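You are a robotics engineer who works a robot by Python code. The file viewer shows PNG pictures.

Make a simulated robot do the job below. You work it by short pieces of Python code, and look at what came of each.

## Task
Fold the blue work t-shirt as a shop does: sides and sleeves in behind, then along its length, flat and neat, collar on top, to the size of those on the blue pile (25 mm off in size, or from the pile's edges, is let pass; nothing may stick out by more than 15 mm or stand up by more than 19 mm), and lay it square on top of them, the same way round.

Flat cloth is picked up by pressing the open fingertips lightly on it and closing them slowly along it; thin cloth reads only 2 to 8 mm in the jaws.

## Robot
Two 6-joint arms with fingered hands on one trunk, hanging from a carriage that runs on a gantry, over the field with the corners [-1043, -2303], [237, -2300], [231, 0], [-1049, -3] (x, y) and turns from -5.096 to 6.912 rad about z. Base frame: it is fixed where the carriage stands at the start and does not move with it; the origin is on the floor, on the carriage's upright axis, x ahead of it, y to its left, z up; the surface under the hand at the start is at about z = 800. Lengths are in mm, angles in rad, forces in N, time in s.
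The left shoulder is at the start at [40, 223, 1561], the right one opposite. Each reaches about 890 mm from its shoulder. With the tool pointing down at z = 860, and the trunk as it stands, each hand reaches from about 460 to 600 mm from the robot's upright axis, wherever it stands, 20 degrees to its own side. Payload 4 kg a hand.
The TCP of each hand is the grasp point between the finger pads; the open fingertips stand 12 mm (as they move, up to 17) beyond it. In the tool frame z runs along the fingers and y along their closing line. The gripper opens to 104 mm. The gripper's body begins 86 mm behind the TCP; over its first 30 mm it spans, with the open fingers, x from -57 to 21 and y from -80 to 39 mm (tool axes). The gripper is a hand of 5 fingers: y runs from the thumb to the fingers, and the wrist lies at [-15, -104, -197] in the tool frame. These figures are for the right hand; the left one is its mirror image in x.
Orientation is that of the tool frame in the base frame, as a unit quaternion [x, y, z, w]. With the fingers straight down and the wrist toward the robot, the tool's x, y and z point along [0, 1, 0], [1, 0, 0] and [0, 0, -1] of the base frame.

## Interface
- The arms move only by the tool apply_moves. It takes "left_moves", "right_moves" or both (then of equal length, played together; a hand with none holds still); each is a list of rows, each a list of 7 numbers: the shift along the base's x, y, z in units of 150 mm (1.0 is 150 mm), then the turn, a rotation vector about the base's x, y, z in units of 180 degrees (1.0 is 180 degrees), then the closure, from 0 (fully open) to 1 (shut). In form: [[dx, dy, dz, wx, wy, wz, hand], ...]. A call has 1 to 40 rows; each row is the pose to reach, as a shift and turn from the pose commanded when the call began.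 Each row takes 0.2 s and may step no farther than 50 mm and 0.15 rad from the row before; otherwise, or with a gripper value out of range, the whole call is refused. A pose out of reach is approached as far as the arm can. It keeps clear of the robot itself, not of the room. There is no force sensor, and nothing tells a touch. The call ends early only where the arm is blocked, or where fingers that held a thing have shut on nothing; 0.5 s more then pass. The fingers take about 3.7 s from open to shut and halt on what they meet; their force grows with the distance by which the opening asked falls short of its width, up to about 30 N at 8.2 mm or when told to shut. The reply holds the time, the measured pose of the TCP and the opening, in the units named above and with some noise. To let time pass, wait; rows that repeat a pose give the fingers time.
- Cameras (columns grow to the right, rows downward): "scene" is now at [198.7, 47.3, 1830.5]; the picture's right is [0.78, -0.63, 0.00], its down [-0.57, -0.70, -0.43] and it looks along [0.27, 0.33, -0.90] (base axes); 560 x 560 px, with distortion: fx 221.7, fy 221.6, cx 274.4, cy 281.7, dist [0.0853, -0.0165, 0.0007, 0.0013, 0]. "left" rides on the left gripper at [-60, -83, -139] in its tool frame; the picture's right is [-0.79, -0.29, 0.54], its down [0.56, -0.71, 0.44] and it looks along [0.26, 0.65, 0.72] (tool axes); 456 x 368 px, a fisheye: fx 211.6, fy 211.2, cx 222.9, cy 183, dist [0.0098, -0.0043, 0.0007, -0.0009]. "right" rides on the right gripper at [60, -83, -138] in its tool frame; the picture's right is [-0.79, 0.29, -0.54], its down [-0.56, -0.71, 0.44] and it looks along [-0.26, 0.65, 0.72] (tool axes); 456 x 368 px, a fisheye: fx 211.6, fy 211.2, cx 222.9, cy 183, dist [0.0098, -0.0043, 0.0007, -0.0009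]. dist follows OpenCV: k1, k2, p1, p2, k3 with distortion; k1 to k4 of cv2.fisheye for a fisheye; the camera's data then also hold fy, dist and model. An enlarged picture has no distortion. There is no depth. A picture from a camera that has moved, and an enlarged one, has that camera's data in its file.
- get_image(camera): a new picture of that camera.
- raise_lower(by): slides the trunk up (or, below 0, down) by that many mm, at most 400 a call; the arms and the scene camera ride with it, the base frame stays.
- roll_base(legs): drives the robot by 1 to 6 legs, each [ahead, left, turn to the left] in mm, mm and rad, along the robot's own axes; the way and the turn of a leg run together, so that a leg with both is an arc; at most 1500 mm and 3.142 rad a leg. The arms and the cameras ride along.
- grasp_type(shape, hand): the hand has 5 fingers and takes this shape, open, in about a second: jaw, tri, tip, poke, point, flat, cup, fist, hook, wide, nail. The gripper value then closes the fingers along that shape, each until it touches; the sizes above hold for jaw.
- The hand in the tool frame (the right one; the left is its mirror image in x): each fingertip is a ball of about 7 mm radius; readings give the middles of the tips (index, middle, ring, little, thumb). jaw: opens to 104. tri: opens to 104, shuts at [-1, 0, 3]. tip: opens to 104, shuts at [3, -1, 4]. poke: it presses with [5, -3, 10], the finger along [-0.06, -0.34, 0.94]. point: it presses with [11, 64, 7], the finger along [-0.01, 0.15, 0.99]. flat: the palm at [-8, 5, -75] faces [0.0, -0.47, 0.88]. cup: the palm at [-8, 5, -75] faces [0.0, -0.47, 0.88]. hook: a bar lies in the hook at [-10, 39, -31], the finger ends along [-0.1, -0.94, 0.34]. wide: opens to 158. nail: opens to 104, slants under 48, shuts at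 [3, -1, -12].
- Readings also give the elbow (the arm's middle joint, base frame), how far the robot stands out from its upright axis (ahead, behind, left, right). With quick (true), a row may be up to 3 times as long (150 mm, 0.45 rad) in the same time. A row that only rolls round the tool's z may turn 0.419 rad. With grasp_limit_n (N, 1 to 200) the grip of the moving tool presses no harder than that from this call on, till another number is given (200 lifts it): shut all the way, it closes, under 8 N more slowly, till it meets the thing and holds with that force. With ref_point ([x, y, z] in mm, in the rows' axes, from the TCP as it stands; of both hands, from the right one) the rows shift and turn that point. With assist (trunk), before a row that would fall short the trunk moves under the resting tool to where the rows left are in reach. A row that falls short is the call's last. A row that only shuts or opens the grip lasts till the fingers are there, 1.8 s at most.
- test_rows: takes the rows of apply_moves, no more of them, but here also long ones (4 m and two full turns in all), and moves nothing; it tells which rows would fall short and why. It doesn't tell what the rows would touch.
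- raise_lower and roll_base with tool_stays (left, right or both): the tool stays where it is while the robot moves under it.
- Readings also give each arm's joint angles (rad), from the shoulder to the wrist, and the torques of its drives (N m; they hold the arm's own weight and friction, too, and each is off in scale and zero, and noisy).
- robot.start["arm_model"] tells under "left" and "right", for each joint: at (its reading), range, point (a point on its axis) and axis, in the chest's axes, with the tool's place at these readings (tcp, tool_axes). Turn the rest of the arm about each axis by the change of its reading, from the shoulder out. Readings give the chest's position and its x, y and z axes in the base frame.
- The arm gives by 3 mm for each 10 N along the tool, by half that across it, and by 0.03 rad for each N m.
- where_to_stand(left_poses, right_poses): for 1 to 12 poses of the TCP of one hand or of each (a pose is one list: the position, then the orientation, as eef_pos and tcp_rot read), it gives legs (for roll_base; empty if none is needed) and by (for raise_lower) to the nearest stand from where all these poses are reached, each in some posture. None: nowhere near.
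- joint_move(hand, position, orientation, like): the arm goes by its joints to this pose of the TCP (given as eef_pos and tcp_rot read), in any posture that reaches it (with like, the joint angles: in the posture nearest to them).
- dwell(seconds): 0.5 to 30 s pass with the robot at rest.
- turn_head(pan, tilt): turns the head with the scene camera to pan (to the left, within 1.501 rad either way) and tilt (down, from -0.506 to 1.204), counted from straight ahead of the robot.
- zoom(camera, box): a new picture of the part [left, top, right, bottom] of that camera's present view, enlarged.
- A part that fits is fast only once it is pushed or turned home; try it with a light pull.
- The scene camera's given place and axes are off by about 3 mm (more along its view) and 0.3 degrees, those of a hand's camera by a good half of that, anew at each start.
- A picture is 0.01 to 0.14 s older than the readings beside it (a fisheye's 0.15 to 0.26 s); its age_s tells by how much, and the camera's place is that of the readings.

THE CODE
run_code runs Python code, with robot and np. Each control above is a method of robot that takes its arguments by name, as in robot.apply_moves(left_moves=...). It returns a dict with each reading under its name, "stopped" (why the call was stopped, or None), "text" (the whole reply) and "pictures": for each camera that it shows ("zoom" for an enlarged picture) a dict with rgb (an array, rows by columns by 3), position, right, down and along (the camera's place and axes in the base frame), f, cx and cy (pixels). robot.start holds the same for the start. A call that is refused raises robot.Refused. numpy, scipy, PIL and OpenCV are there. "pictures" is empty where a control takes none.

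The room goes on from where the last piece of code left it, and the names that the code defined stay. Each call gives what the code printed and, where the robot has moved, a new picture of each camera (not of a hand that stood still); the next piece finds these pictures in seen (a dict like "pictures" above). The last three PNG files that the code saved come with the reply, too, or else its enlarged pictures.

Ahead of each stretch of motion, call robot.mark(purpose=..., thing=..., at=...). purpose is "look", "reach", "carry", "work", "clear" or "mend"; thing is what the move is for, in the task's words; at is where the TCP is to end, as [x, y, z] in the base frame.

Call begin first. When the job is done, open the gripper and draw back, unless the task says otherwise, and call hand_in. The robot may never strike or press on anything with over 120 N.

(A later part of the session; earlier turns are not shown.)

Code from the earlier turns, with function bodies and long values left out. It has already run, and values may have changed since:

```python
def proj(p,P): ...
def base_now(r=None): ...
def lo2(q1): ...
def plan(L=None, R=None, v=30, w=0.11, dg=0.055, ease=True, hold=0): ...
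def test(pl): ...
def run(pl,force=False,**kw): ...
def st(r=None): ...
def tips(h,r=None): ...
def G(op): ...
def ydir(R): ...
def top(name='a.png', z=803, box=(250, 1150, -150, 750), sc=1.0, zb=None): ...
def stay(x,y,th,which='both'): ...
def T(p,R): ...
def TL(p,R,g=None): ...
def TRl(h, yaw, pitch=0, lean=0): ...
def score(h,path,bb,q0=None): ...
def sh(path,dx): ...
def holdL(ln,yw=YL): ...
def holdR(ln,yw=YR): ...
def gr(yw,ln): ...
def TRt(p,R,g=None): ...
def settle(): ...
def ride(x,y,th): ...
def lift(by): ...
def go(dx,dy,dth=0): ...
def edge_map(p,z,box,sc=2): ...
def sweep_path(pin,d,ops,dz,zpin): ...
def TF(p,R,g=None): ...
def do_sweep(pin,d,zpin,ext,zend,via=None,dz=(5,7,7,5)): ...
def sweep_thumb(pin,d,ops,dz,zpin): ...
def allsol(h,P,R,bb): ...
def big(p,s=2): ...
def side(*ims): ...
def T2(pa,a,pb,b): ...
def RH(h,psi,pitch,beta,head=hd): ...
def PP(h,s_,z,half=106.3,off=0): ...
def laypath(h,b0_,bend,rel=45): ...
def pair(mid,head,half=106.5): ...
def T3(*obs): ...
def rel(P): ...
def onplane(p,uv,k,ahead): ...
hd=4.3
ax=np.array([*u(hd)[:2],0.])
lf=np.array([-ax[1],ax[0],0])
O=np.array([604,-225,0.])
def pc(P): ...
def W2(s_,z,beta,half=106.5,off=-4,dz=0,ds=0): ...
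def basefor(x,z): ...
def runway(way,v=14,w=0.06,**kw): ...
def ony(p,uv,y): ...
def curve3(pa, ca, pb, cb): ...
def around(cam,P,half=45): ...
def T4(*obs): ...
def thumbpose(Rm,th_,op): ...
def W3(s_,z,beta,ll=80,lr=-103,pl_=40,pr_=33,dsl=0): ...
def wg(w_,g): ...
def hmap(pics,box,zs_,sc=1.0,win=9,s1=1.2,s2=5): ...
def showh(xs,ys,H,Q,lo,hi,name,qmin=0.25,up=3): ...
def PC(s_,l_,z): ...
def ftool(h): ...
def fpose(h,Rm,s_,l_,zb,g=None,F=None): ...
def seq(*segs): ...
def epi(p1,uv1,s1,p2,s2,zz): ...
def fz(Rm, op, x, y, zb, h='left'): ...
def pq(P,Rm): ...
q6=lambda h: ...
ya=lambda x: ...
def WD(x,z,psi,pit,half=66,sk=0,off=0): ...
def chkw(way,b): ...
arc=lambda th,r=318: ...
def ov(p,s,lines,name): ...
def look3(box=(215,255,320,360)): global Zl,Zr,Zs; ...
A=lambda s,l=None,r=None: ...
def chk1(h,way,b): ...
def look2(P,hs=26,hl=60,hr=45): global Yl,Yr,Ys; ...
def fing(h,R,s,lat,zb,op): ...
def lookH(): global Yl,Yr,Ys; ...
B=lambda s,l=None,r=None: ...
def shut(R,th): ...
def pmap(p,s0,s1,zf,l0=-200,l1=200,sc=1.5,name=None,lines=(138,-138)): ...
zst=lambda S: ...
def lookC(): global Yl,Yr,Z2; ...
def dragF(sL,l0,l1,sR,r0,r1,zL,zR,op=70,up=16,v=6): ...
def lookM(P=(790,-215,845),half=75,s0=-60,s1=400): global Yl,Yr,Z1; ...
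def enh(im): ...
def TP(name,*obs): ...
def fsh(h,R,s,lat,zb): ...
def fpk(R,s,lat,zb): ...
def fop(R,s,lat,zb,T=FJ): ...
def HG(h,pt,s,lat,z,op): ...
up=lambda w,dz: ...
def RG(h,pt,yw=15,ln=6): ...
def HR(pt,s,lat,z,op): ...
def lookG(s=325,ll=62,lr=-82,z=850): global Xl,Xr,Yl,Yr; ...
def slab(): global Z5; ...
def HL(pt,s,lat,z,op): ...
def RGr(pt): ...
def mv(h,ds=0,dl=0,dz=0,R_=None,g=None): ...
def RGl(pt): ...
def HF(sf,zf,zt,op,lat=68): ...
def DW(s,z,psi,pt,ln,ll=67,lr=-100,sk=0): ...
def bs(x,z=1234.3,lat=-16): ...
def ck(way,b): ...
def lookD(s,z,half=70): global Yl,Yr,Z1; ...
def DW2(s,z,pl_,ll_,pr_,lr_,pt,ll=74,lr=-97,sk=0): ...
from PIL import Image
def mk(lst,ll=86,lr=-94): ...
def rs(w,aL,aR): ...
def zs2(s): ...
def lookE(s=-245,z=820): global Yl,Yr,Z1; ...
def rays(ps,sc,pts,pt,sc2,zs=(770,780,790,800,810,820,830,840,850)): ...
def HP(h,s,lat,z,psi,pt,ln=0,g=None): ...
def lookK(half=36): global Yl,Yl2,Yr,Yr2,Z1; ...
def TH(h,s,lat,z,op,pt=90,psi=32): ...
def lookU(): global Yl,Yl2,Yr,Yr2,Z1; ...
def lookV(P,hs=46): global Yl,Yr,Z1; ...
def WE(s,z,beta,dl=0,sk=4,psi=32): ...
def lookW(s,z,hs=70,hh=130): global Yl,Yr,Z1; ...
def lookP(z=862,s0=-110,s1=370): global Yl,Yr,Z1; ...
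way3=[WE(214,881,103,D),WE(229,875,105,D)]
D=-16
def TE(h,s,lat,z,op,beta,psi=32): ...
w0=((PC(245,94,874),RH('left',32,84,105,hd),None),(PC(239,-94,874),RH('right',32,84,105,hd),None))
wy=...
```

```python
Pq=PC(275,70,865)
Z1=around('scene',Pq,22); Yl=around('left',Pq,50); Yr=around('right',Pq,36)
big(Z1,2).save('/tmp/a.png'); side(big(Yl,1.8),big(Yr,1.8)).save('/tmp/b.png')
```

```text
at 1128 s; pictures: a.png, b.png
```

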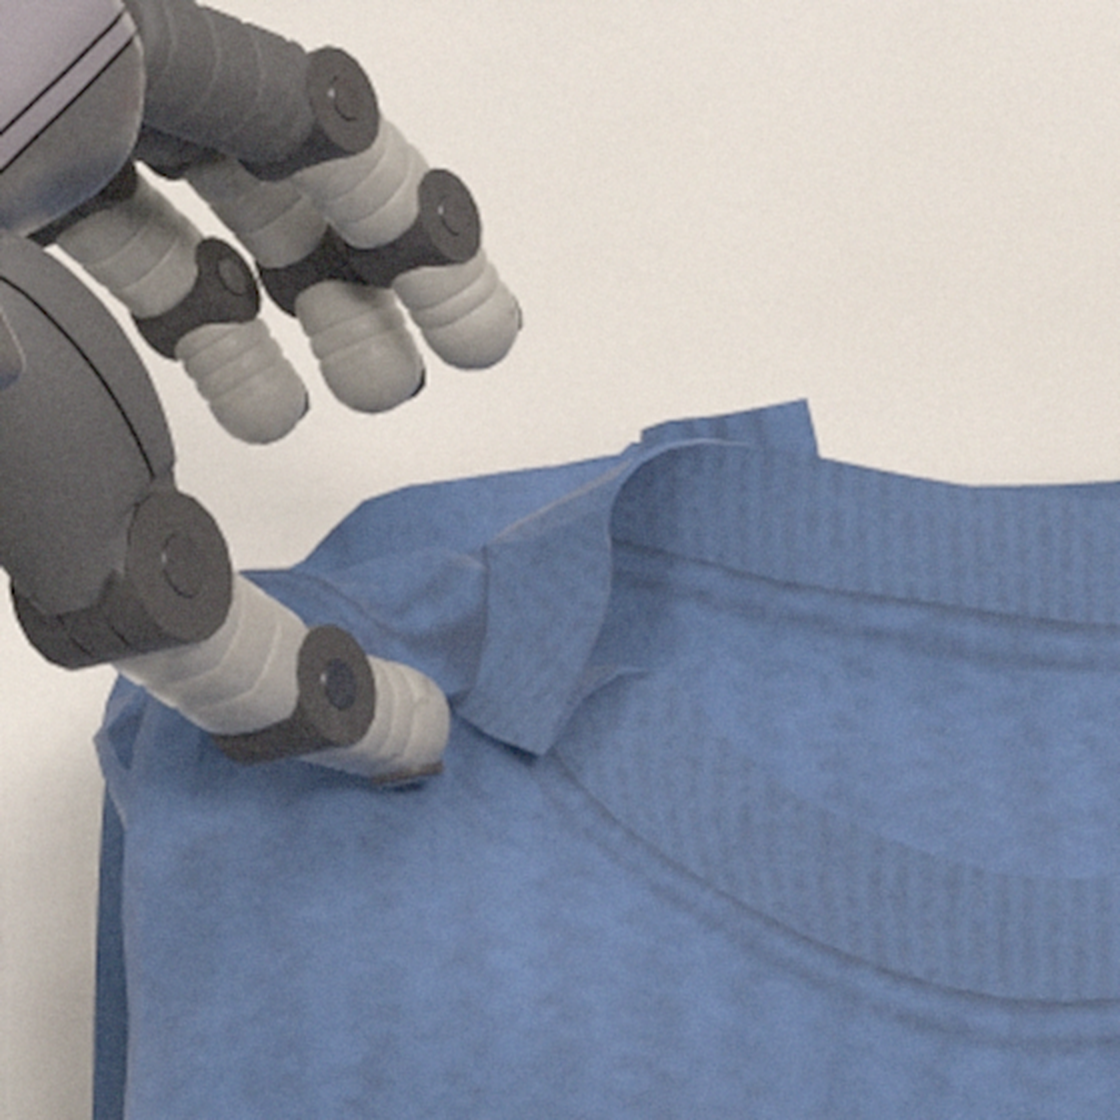

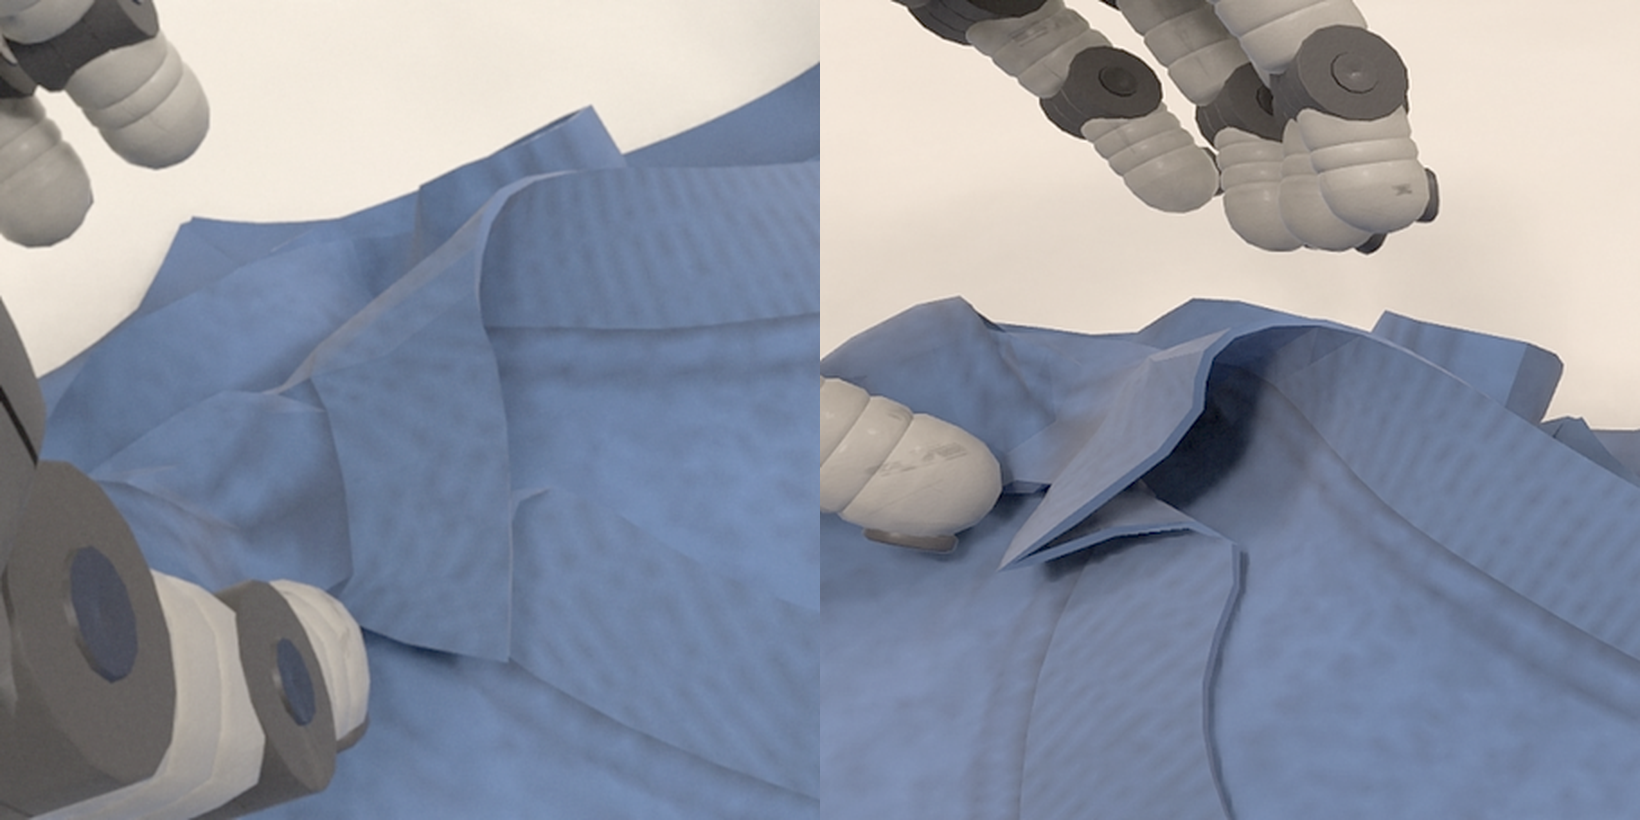

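```python
TP('tip',(Z1,(543,754),2),(Yl,(510,660),1.8),(Yr,(180,570),1.8))
TP('junction far',(Z1,(487,546),2),(Yl,(313,376),1.8),(Yr,(335,355),1.8))
TP('crest',(Z1,(612,505),2),(Yl,(485,240),1.8),(Yr,(392,352),1.8))
TP('front band bend',(Z1,(620,668),2),(Yl,(520,498),1.8),(Yr,(420,545),1.8))
TP('tail corner',(Z1,(806,400),2),(Yl,(592,106),1.8),(Yr,(740,360),1.8))
TP('tail L',(Z1,(642,430),2),(Yl,(420,187),1.8),(Yr,(566,312),1.8))
TP('flap top',(Z1,(365,500),2),(Yl,(60,390),1.8),(Yr,(140,298),1.8))
TP('junction near',(Z1,(470,690),2),(Yl,(350,575),1.8),(Yr,(225,485),1.8))
TP('thumb',(Z1,(405,722),2),(Yl,(310,660),1.8),(Yr,(125,470),1.8))
None
```

```text
tip base [ 836.5 -132.9  872.2] pile [238.8  74.4 872.2] e 2.9
junction far base [ 867.9 -123.8  878.9] pile [270.7  81.1 878.9] e 2.6
crest base [ 868.5 -143.   889.3] pile [269.9  61.9 889.3] e 15.4
front band bend base [ 855.7 -143.   863.5] pile [257.1  62.9 863.5] e 7.1
tail corner base [ 893.8 -168.7  877.2] pile [293.2  34.4 877.2] e 6.0
tail L base [ 887.7 -144.2  879.3] pile [289.   59.3 879.3] e 2.7
flap top base [ 865.7 -102.5  888.2] pile [270.1 102.5 888.2] e 36.5
junction near base [ 849.1 -121.5  870.3] pile [252.2  84.8 870.3] e 3.7
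thumb base [ 842.3 -113.8  873.7] pile [246.   93.  873.7] e 5.7
at 1128 s; pictures: none, as the robot has not moved
```

```python
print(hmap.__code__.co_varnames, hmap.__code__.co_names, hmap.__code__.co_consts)
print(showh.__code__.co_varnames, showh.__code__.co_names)
Pq=PC(250,10,865)
A1=around('scene',Pq,48); A2=around('left',Pq,100); A3=around('right',Pq,100)
print(pc(A1['position']),pc(A2['position']),pc(A3['position']))
P0=PC(250,10,865)
box=(P0[0]-90,P0[0]+70,P0[1]-150,P0[1]+150)
xs,ys,H,Q=hmap([A1,A2,A3],box,np.arange(835,900,1.5),sc=1.0)
showh(xs,ys,H,Q,845,895,'/tmp/a.png')
```

```text
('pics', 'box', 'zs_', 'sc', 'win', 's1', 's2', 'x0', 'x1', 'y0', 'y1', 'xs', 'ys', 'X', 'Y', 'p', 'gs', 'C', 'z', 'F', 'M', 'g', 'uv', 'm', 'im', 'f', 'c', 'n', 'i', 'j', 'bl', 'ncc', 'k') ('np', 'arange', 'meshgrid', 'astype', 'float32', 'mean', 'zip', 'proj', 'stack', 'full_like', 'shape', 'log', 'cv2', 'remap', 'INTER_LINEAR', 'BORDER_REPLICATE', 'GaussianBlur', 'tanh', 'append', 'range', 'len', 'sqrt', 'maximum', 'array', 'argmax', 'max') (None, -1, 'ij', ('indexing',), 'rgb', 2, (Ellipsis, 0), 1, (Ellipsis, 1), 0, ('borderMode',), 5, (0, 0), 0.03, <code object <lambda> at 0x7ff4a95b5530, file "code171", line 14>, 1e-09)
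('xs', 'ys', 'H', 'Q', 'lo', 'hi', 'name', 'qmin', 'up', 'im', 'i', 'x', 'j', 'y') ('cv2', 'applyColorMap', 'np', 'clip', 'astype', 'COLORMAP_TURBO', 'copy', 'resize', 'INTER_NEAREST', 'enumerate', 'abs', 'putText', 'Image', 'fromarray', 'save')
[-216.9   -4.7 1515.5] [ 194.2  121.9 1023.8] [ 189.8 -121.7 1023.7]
at 1128 s; pictures: a.png
```

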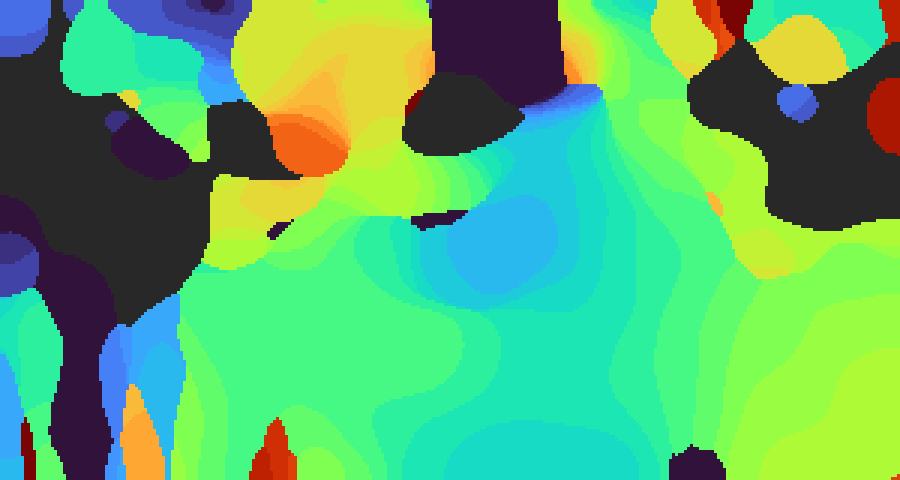

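```python
import cv2
def hm2(pics,s0,s1,l0,l1,zs=np.arange(812,905,1.0),sc=1.0,s1_=0.9,s2_=4,win=7):
    ss=np.arange(s1,s0,-1/sc); ls=np.arange(l1,l0,-1/sc)
    S,L=np.meshgrid(ss,ls,indexing='ij')
    X=O[0]+S*ax[0]+L*lf[0]; Y=O[1]+S*ax[1]+L*lf[1]
    gs=[np.log(p['rgb'].astype(np.float32).mean(2)+5) for p in pics]
    C=[]
    for z in zs:
        P=np.stack([X,Y,np.full_like(X,z)],-1).reshape(-1,3); F=[];M=[]
        for p,g in zip(pics,gs):
            uv=np.array(proj(p,P)).reshape(X.shape+(2,)).astype(np.float32)
            m=(uv[...,0]>1)&(uv[...,1]>1)&(uv[...,0]<g.shape[1]-2)&(uv[...,1]<g.shape[0]-2)
            im=cv2.remap(g,uv[...,0],uv[...,1],cv2.INTER_LINEAR,borderMode=cv2.BORDER_REPLICATE)
            f=cv2.GaussianBlur(im,(0,0),s1_*sc)-cv2.GaussianBlur(im,(0,0),s2_*sc)
            F.append(np.tanh(f/0.03)); M.append(m)
        bl=lambda a: cv2.GaussianBlur(a,(0,0),win*sc)
        c=0;n=0
        for i in range(len(F)):
            for j in range(i+1,len(F)):
                m=(M[i]&M[j]).astype(np.float32)
                c=c+m*bl(F[i]*F[j])/np.sqrt(bl(F[i]**2)*bl(F[j]**2)+1e-9); n=n+m
        C.append(c/np.maximum(n,1))
    C=np.array(C); k=C.argmax(0); H=zs[k]; Q=C.max(0)
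    return ss,ls,H,Q,X,Y
def sh2(res,p,name,lo=845,hi=890,up=3,step=20,qmin=0.3):
    ss,ls,H,Q,X,Y=res
    Hs=np.where(Q>qmin,H,860)
    uv=np.array(proj(p,np.stack([X,Y,np.full_like(X,863.)],-1).reshape(-1,3))).reshape(X.shape+(2,)).astype(np.float32)
    tex=cv2.remap(p['rgb'],uv[...,0],uv[...,1],cv2.INTER_CUBIC).astype(np.float32)
    tex=255*(np.clip(tex.mean(2),0,255)/255)**0.6
    col=cv2.applyColorMap((np.clip((H-lo)/(hi-lo),0,1)*255).astype(np.uint8),cv2.COLORMAP_TURBO)[...,::-1].astype(np.float32)
    col[Q<qmin]=110
    im=np.clip(col*(0.25+tex[...,None]/170*0.75),0,255).astype(np.uint8)
    im=cv2.resize(im,None,fx=up,fy=up,interpolation=cv2.INTER_CUBIC)
    for i,s in enumerate(ss):
        if abs(s-step*round(s/step))>1e-6: continue
        cv2.putText(im,str(int(s)),(0,i*up+4),0,0.42,(255,255,255),1)
        for j,l in enumerate(ls):
            if abs(l-step*round(l/step))>1e-6: continue
            if Q[i,j]>qmin: cv2.putText(im,'%d'%(H[i,j]-800),(j*up-9,i*up+4),0,0.45,(0,0,0),1,cv2.LINE_AA)
    for j,l in enumerate(ls):
        if abs(l-step*round(l/step))<1e-6: cv2.putText(im,str(int(l)),(j*up-12,12),0,0.42,(255,255,255),1)
    I=Image.fromarray(im)
    if name: I.save(name)
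    return I
res=hm2([A1,A2,A3],150,320,-155,155)
sh2(res,A1,'/tmp/a.png',up=4,step=10)
Pq=PC(80,0,865)
B1=around('scene',Pq,62); B2=around('left',PC(120,0,865),110); B3=around('right',PC(120,0,865),110)
res=hm2([B1,B2,B3],-50,220,-155,155)
sh2(res,B1,'/tmp/b.png',up=3);None
```

```text
at 1128 s; pictures: a.png, b.png
```

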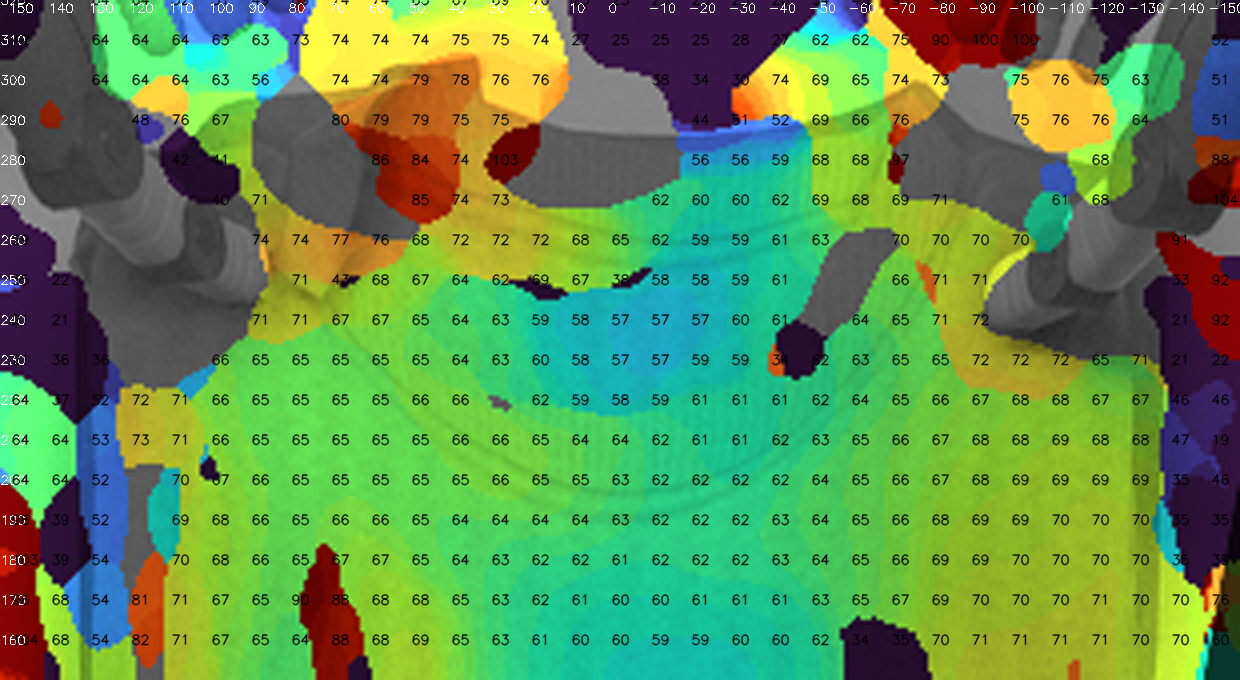

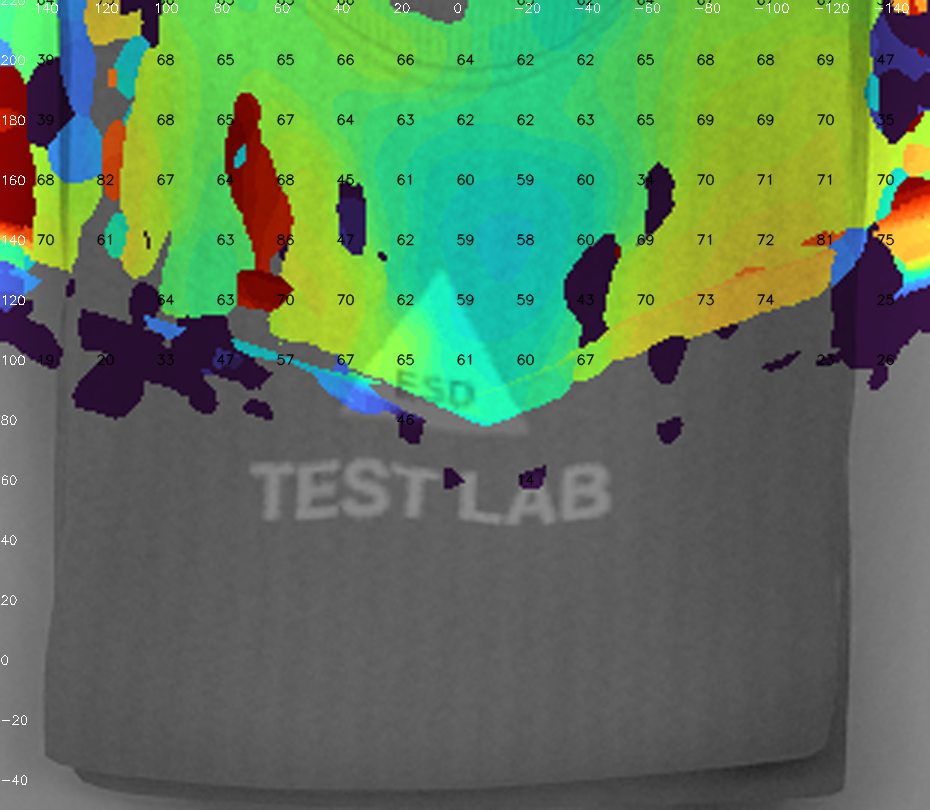

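```python
robot.mark(purpose='work',thing='blue work t-shirt',at=list(PC(322,15,866)))
Lw=[TE('left',250,100,898,52,84),TE('left',282,88,900,52,84),TE('left',290,76,880,52,84)]
Rw=[TE('right',244,-98,890,52,84),TE('right',246,-104,900,52,84),TE('right',246,-110,902,52,84)]
ck(list(zip(Lw,Rw))+[(TE('left',290,12,862,52,84),Rw[-1])],base_now())
run(plan(L=Lw,R=Rw,v=12,w=0.06)); st()
def lookQ(Pq=None,hs=22,hl=55,hr=36):
    global Z1,Yl,Yr
    if Pq is None: Pq=PC(275,60,865)
    Z1=around('scene',Pq,hs); Yl=around('left',Pq,hl); Yr=around('right',Pq,hr)
    big(Z1,1.8).save('/tmp/a.png'); side(big(Yl,1.8),big(Yr,1.8)).save('/tmp/b.png')
lookQ()
```

```text
left (284,901) e0 q1 0.85 q2 -0.11 q4 1.00 q6 -1.15 | (316,903) e0 q1 1.02 q2 -0.12 q4 0.67 q6 -1.00 | (324,883) e0 q1 1.15 q2 -0.13 q4 0.35 q6 -0.83 | (324,865) e9 q1 1.16 q2 -0.23 q4 0.25 q6 -0.67
right (278,893) e0 q1 0.82 q2 -0.11 q4 1.03 q6 -1.15 | (280,903) e0 q1 0.83 q2 -0.09 q4 1.03 q6 -1.17 | (280,905) e0 q1 0.83 q2 -0.08 q4 1.04 q6 -1.18 | (280,905) e0 q1 0.83 q2 -0.08 q4 1.04 q6 -1.18
left pos [920.6, -125.2, 883.4] err [-0.8  0.   0.3] open 51.8 q [1.126, -0.126, 0.0, 0.403, 0.48, -0.846, 0.035] tq [27.85, -1.95, 0.17, 11.98, -0.58, 0.58, 0.02]
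right pos [890.5, -313.6, 904.6] err [-0.9 -0.2 -0.5] open 50.1 q [0.834, -0.082, 0.0, 1.042, 0.422, -1.189, 0.154] tq [17.06, -0.71, -0.26, 7.06, -0.32, 0.75, 0.18]
base [ 1.5600e+02 -2.5620e+02  7.5000e-02  1.2343e+03] t 1130.6
at 1131 s; pictures: scene, right, left, a.png, b.png
```

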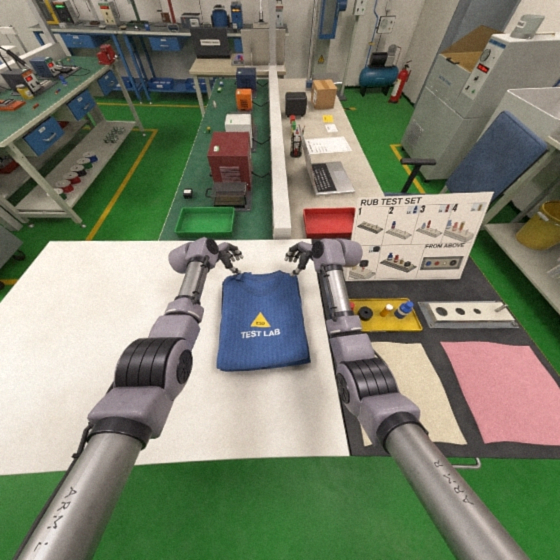

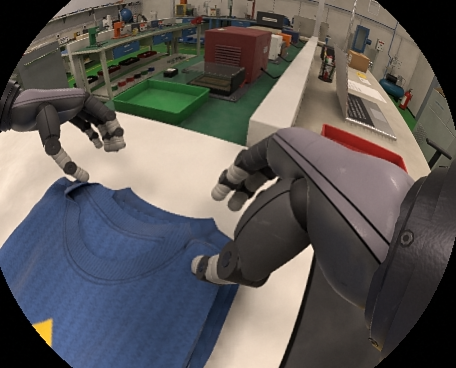

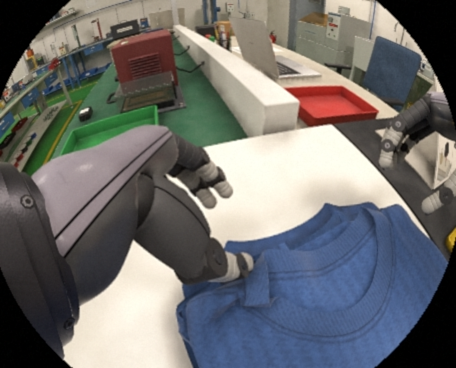

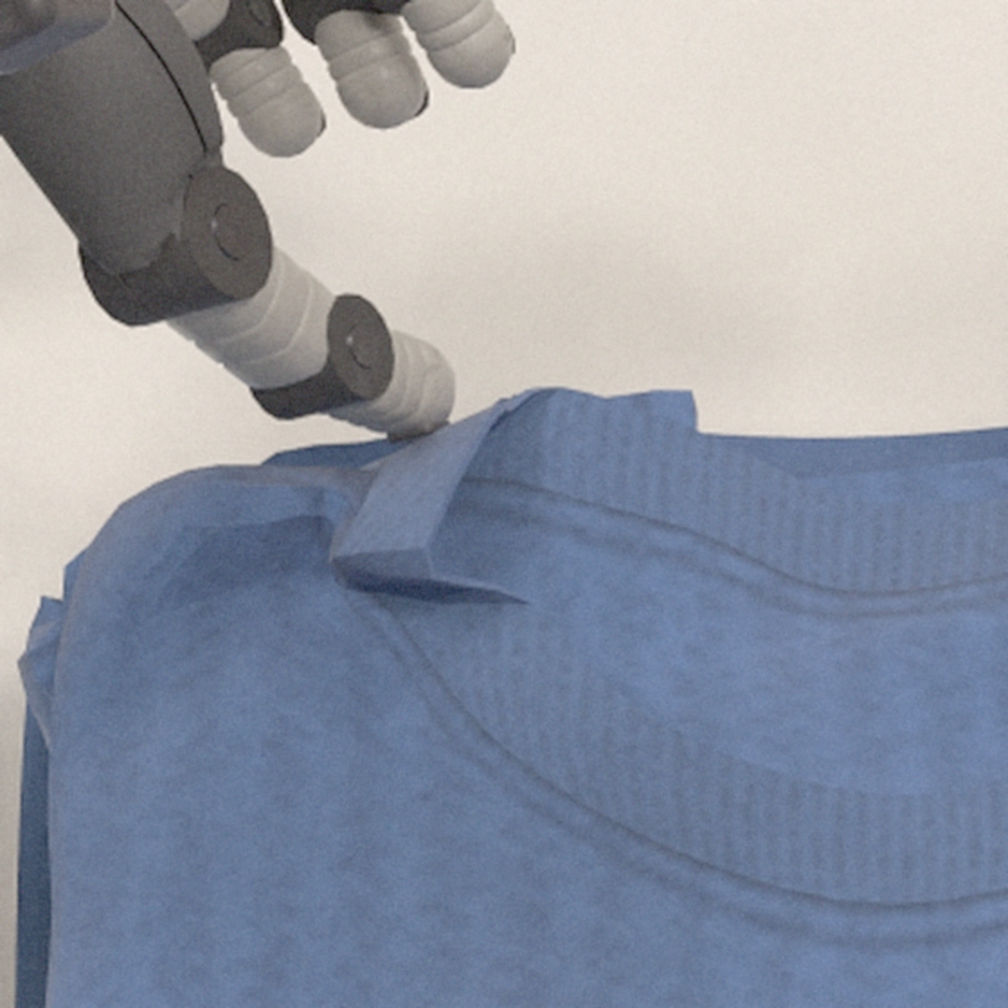

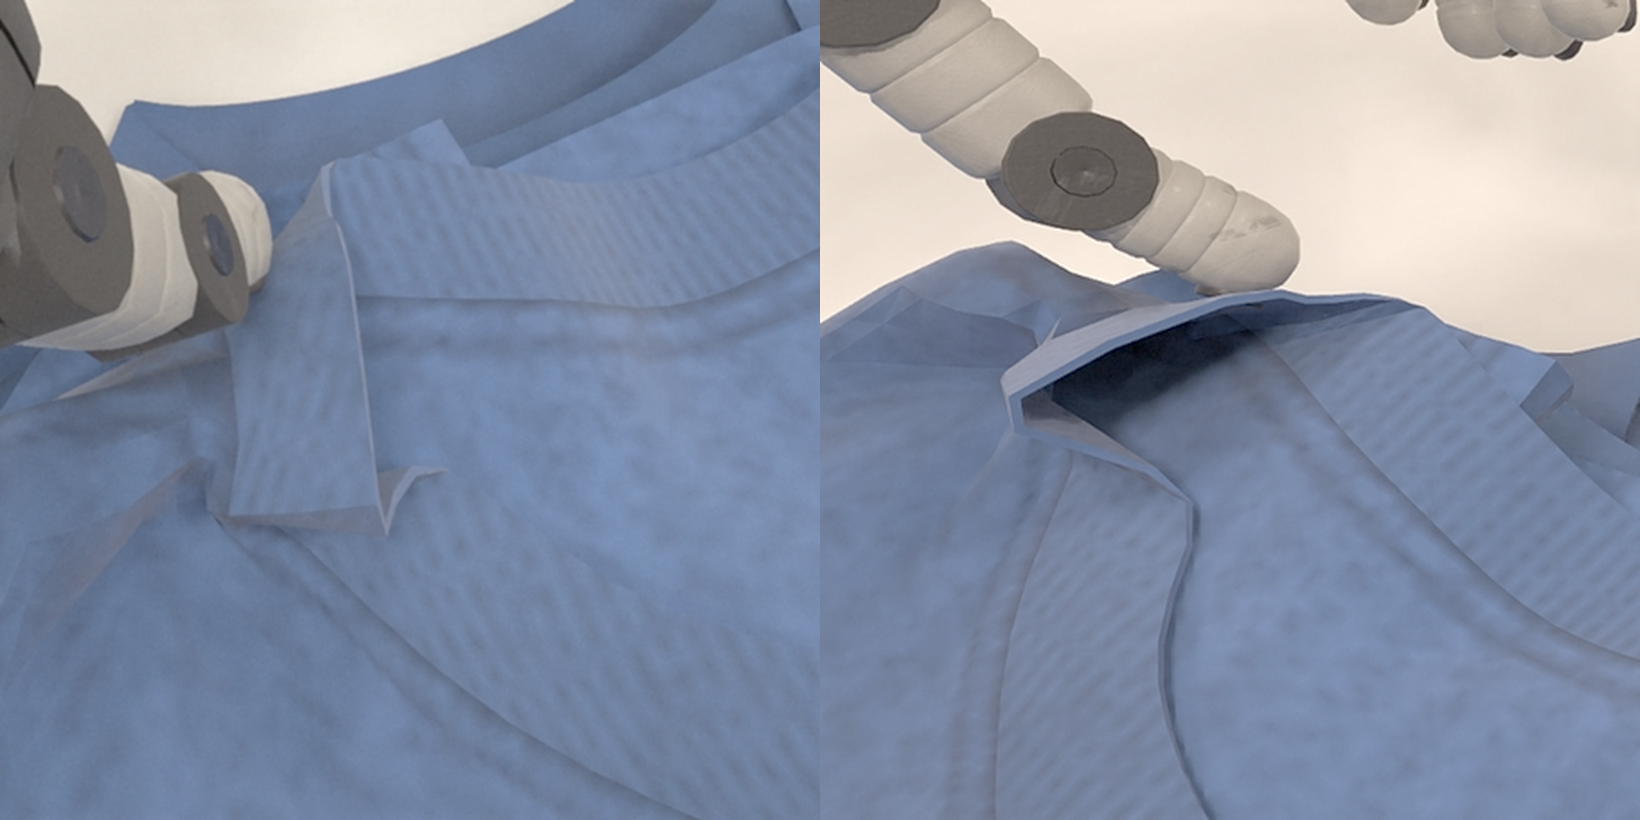

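```python
b=bs(208,lat=2); stay(b[0],b[1],b[2])
Lw=[TE('left',293,73,869,52,84),TE('left',293,52,864,52,84),TE('left',293,30,861,52,84)]
run(plan(L=Lw,v=6,w=0.06)); st(); lookQ()
```

```text
left pos [927.1, -171.2, 864.4] err [-0.7 -0.3  0.3] open 51.8 q [0.817, -0.234, 0.0, 0.909, 0.281, -1.014, 0.185] tq [25.66, -3.5, -0.02, 11.32, -0.68, 0.88, -0.01]
right pos [890.4, -313.2, 904.7] err [-0.1 -0.3 -0.3] open 50.4 q [0.654, -0.101, 0.0, 1.368, 0.382, -1.326, 0.204] tq [15.37, -1.74, -0.17, 6.43, -0.34, 0.88, 0.12]
base [ 2.0770e+02 -2.5230e+02  7.5000e-02  1.2343e+03] t 1135.2
at 1135 s; pictures: scene, left, a.png, b.png
```

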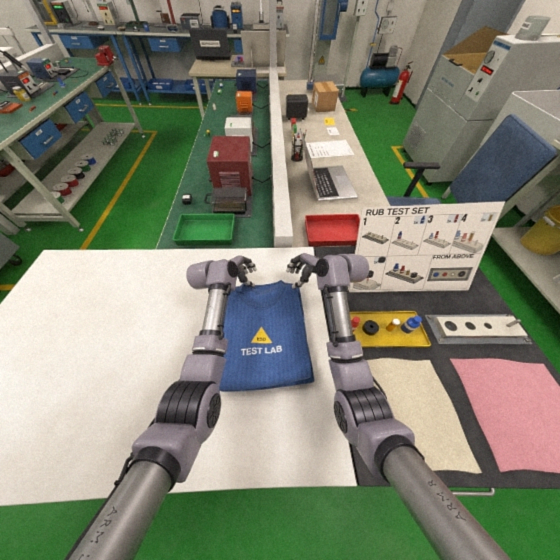

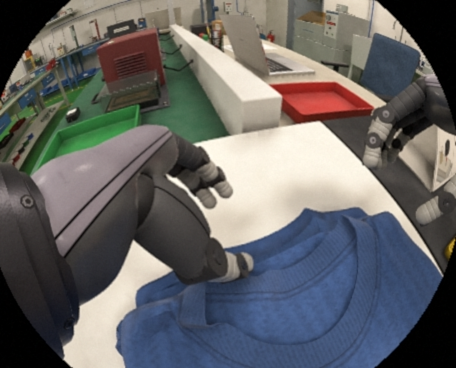

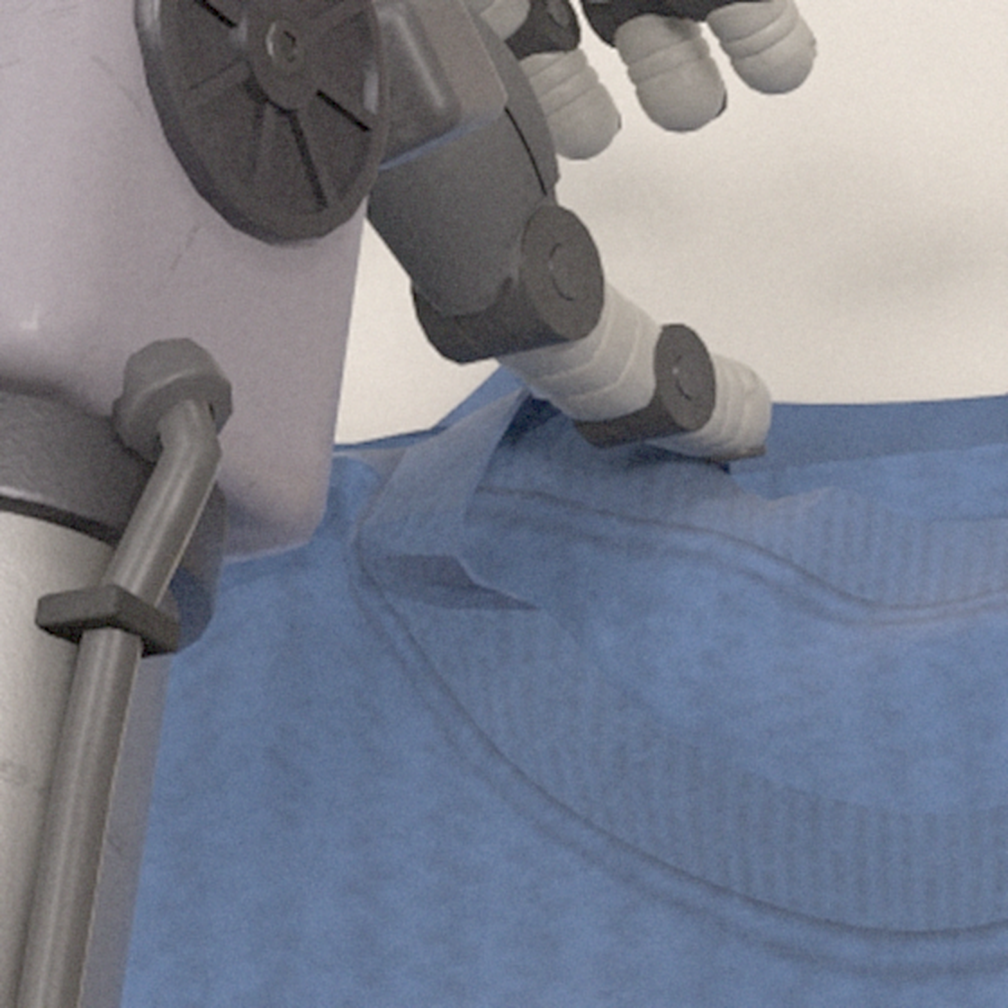

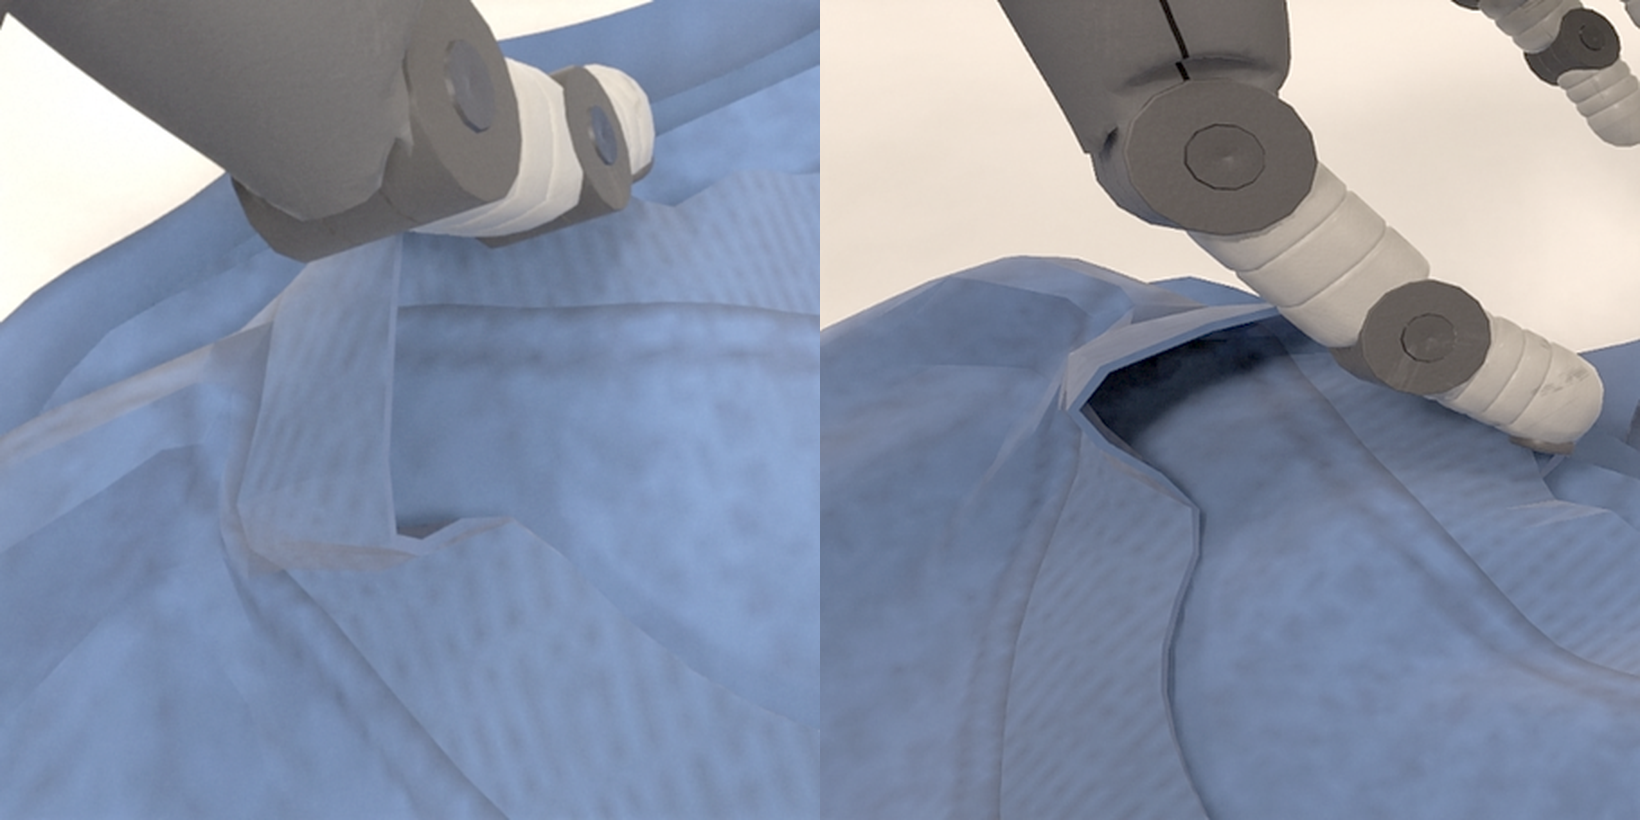

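```python
Lw=[TE('left',298,20,861,54,84),TE('left',312,22,876,58,80),TE('left',290,55,912,66,72),TE('left',240,84,905,70,68)]
pl=plan(L=Lw,v=12,w=0.07); print(test(pl)); run(pl); st(); lookQ(hl=60)
```

```text
['every row is in reach']
left pos [876.6, -120.9, 919.9] err [-0.8  0.1 -0. ] open 68.3 q [0.52, -0.192, 0.0, 1.529, 0.333, -1.107, 0.068] tq [21.35, -2.6, 0.09, 10.91, -0.27, 0.82, 0.01]
right pos [890.4, -313.3, 904.7] err [-0.1 -0.4 -0.3] open 50.4 q [0.654, -0.101, 0.0, 1.368, 0.382, -1.326, 0.204] tq [14.79, -2.23, -0.09, 6.73, -0.36, 0.87, 0.18]
base [ 2.0770e+02 -2.5230e+02  7.5000e-02  1.2343e+03] t 1138.5
at 1139 s; pictures: scene, left, a.png, b.png
```

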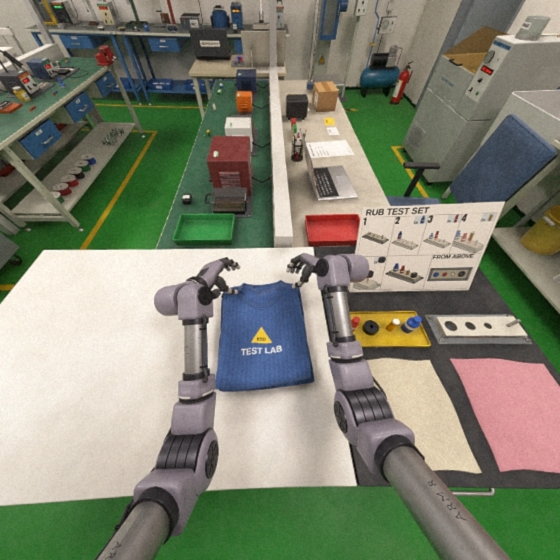

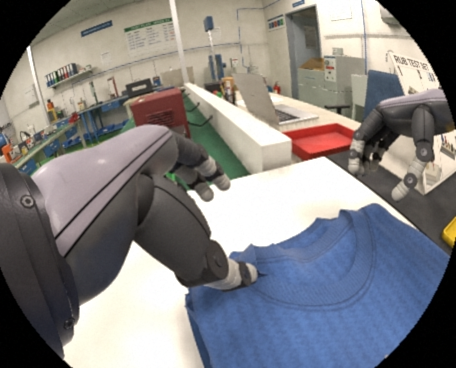

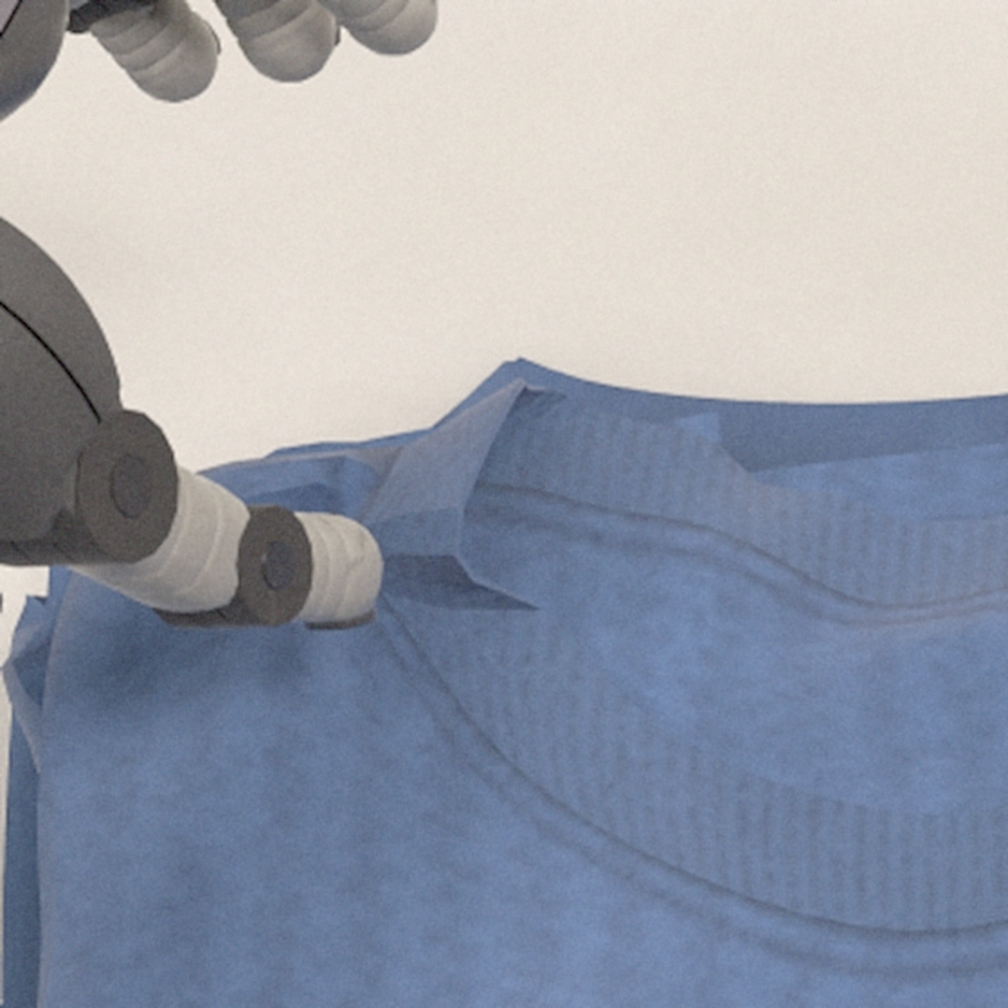

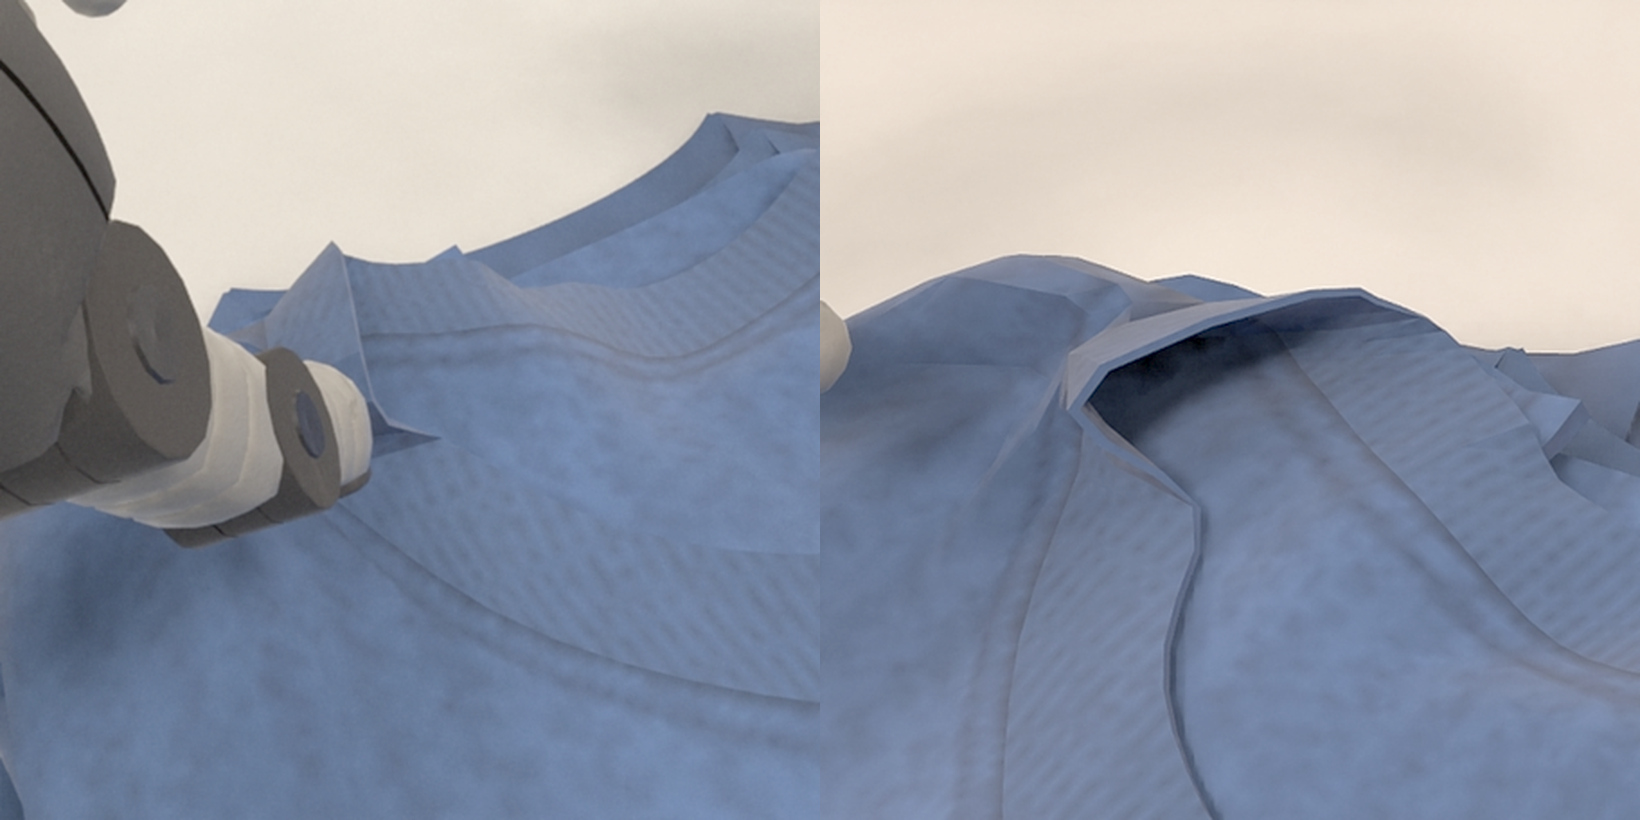

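```python
TP('front top',(Z1,(460,555),1.8),(Yl,(388,418),1.8),(Yr,(265,405),1.8))
TP('back peak',(Z1,(520,382),1.8),(Yl,(332,242),1.8),(Yr,(540,290),1.8))
TP('tail corner',(Z1,(717,413),1.8),(Yl,(457,246),1.8),(Yr,(758,400),1.8))
TP('band base',(Z1,(535,607),1.8),(Yl,(440,438),1.8),(Yr,(378,505),1.8))
robot.mark(purpose='work',thing='blue work t-shirt',at=list(PC(345,74,890)))
Lw=[TE('left',228,74,878,70,68),TE('left',236,72,870,70,68),TE('left',258,72,871,66,70),TE('left',280,73,875,62,73),TE('left',304,74,877,58,76)]
pl=plan(L=Lw,v=9,w=0.06); print(test(pl)); run(pl); st(); lookQ(hl=60)
```

```text
front top base [ 852.7 -138.6  881.8] pile [254.5  67.5 881.8] e 13.8
back peak base [ 889.8 -144.5  874.8] pile [291.   58.8 874.8] e 3.3
tail corner base [ 896.8 -172.7  855. ] pile [295.9  30.2 855. ] e 4.0
band base base [ 853.6 -148.4  866.2] pile [254.6  57.7 866.2] e 5.5
['every row is in reach']
left pos [937.6, -125.8, 885.6] err [-0.1  0.4  0.3] open 57.3 q [0.771, -0.157, 0.0, 1.037, 0.38, -0.99, 0.082] tq [24.33, -2.86, 0.16, 11.96, -0.56, 0.72, -0.04]
right pos [890.5, -312.9, 904.8] err [ 0.   0.  -0.2] open 50.4 q [0.653, -0.103, 0.0, 1.368, 0.382, -1.326, 0.204] tq [15.25, -1.43, -0.28, 5.89, -0.12, 0.84, 0.12]
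base [ 2.0780e+02 -2.5210e+02  7.5000e-02  1.2343e+03] t 1141.8
at 1142 s; pictures: scene, left, a.png, b.png
```

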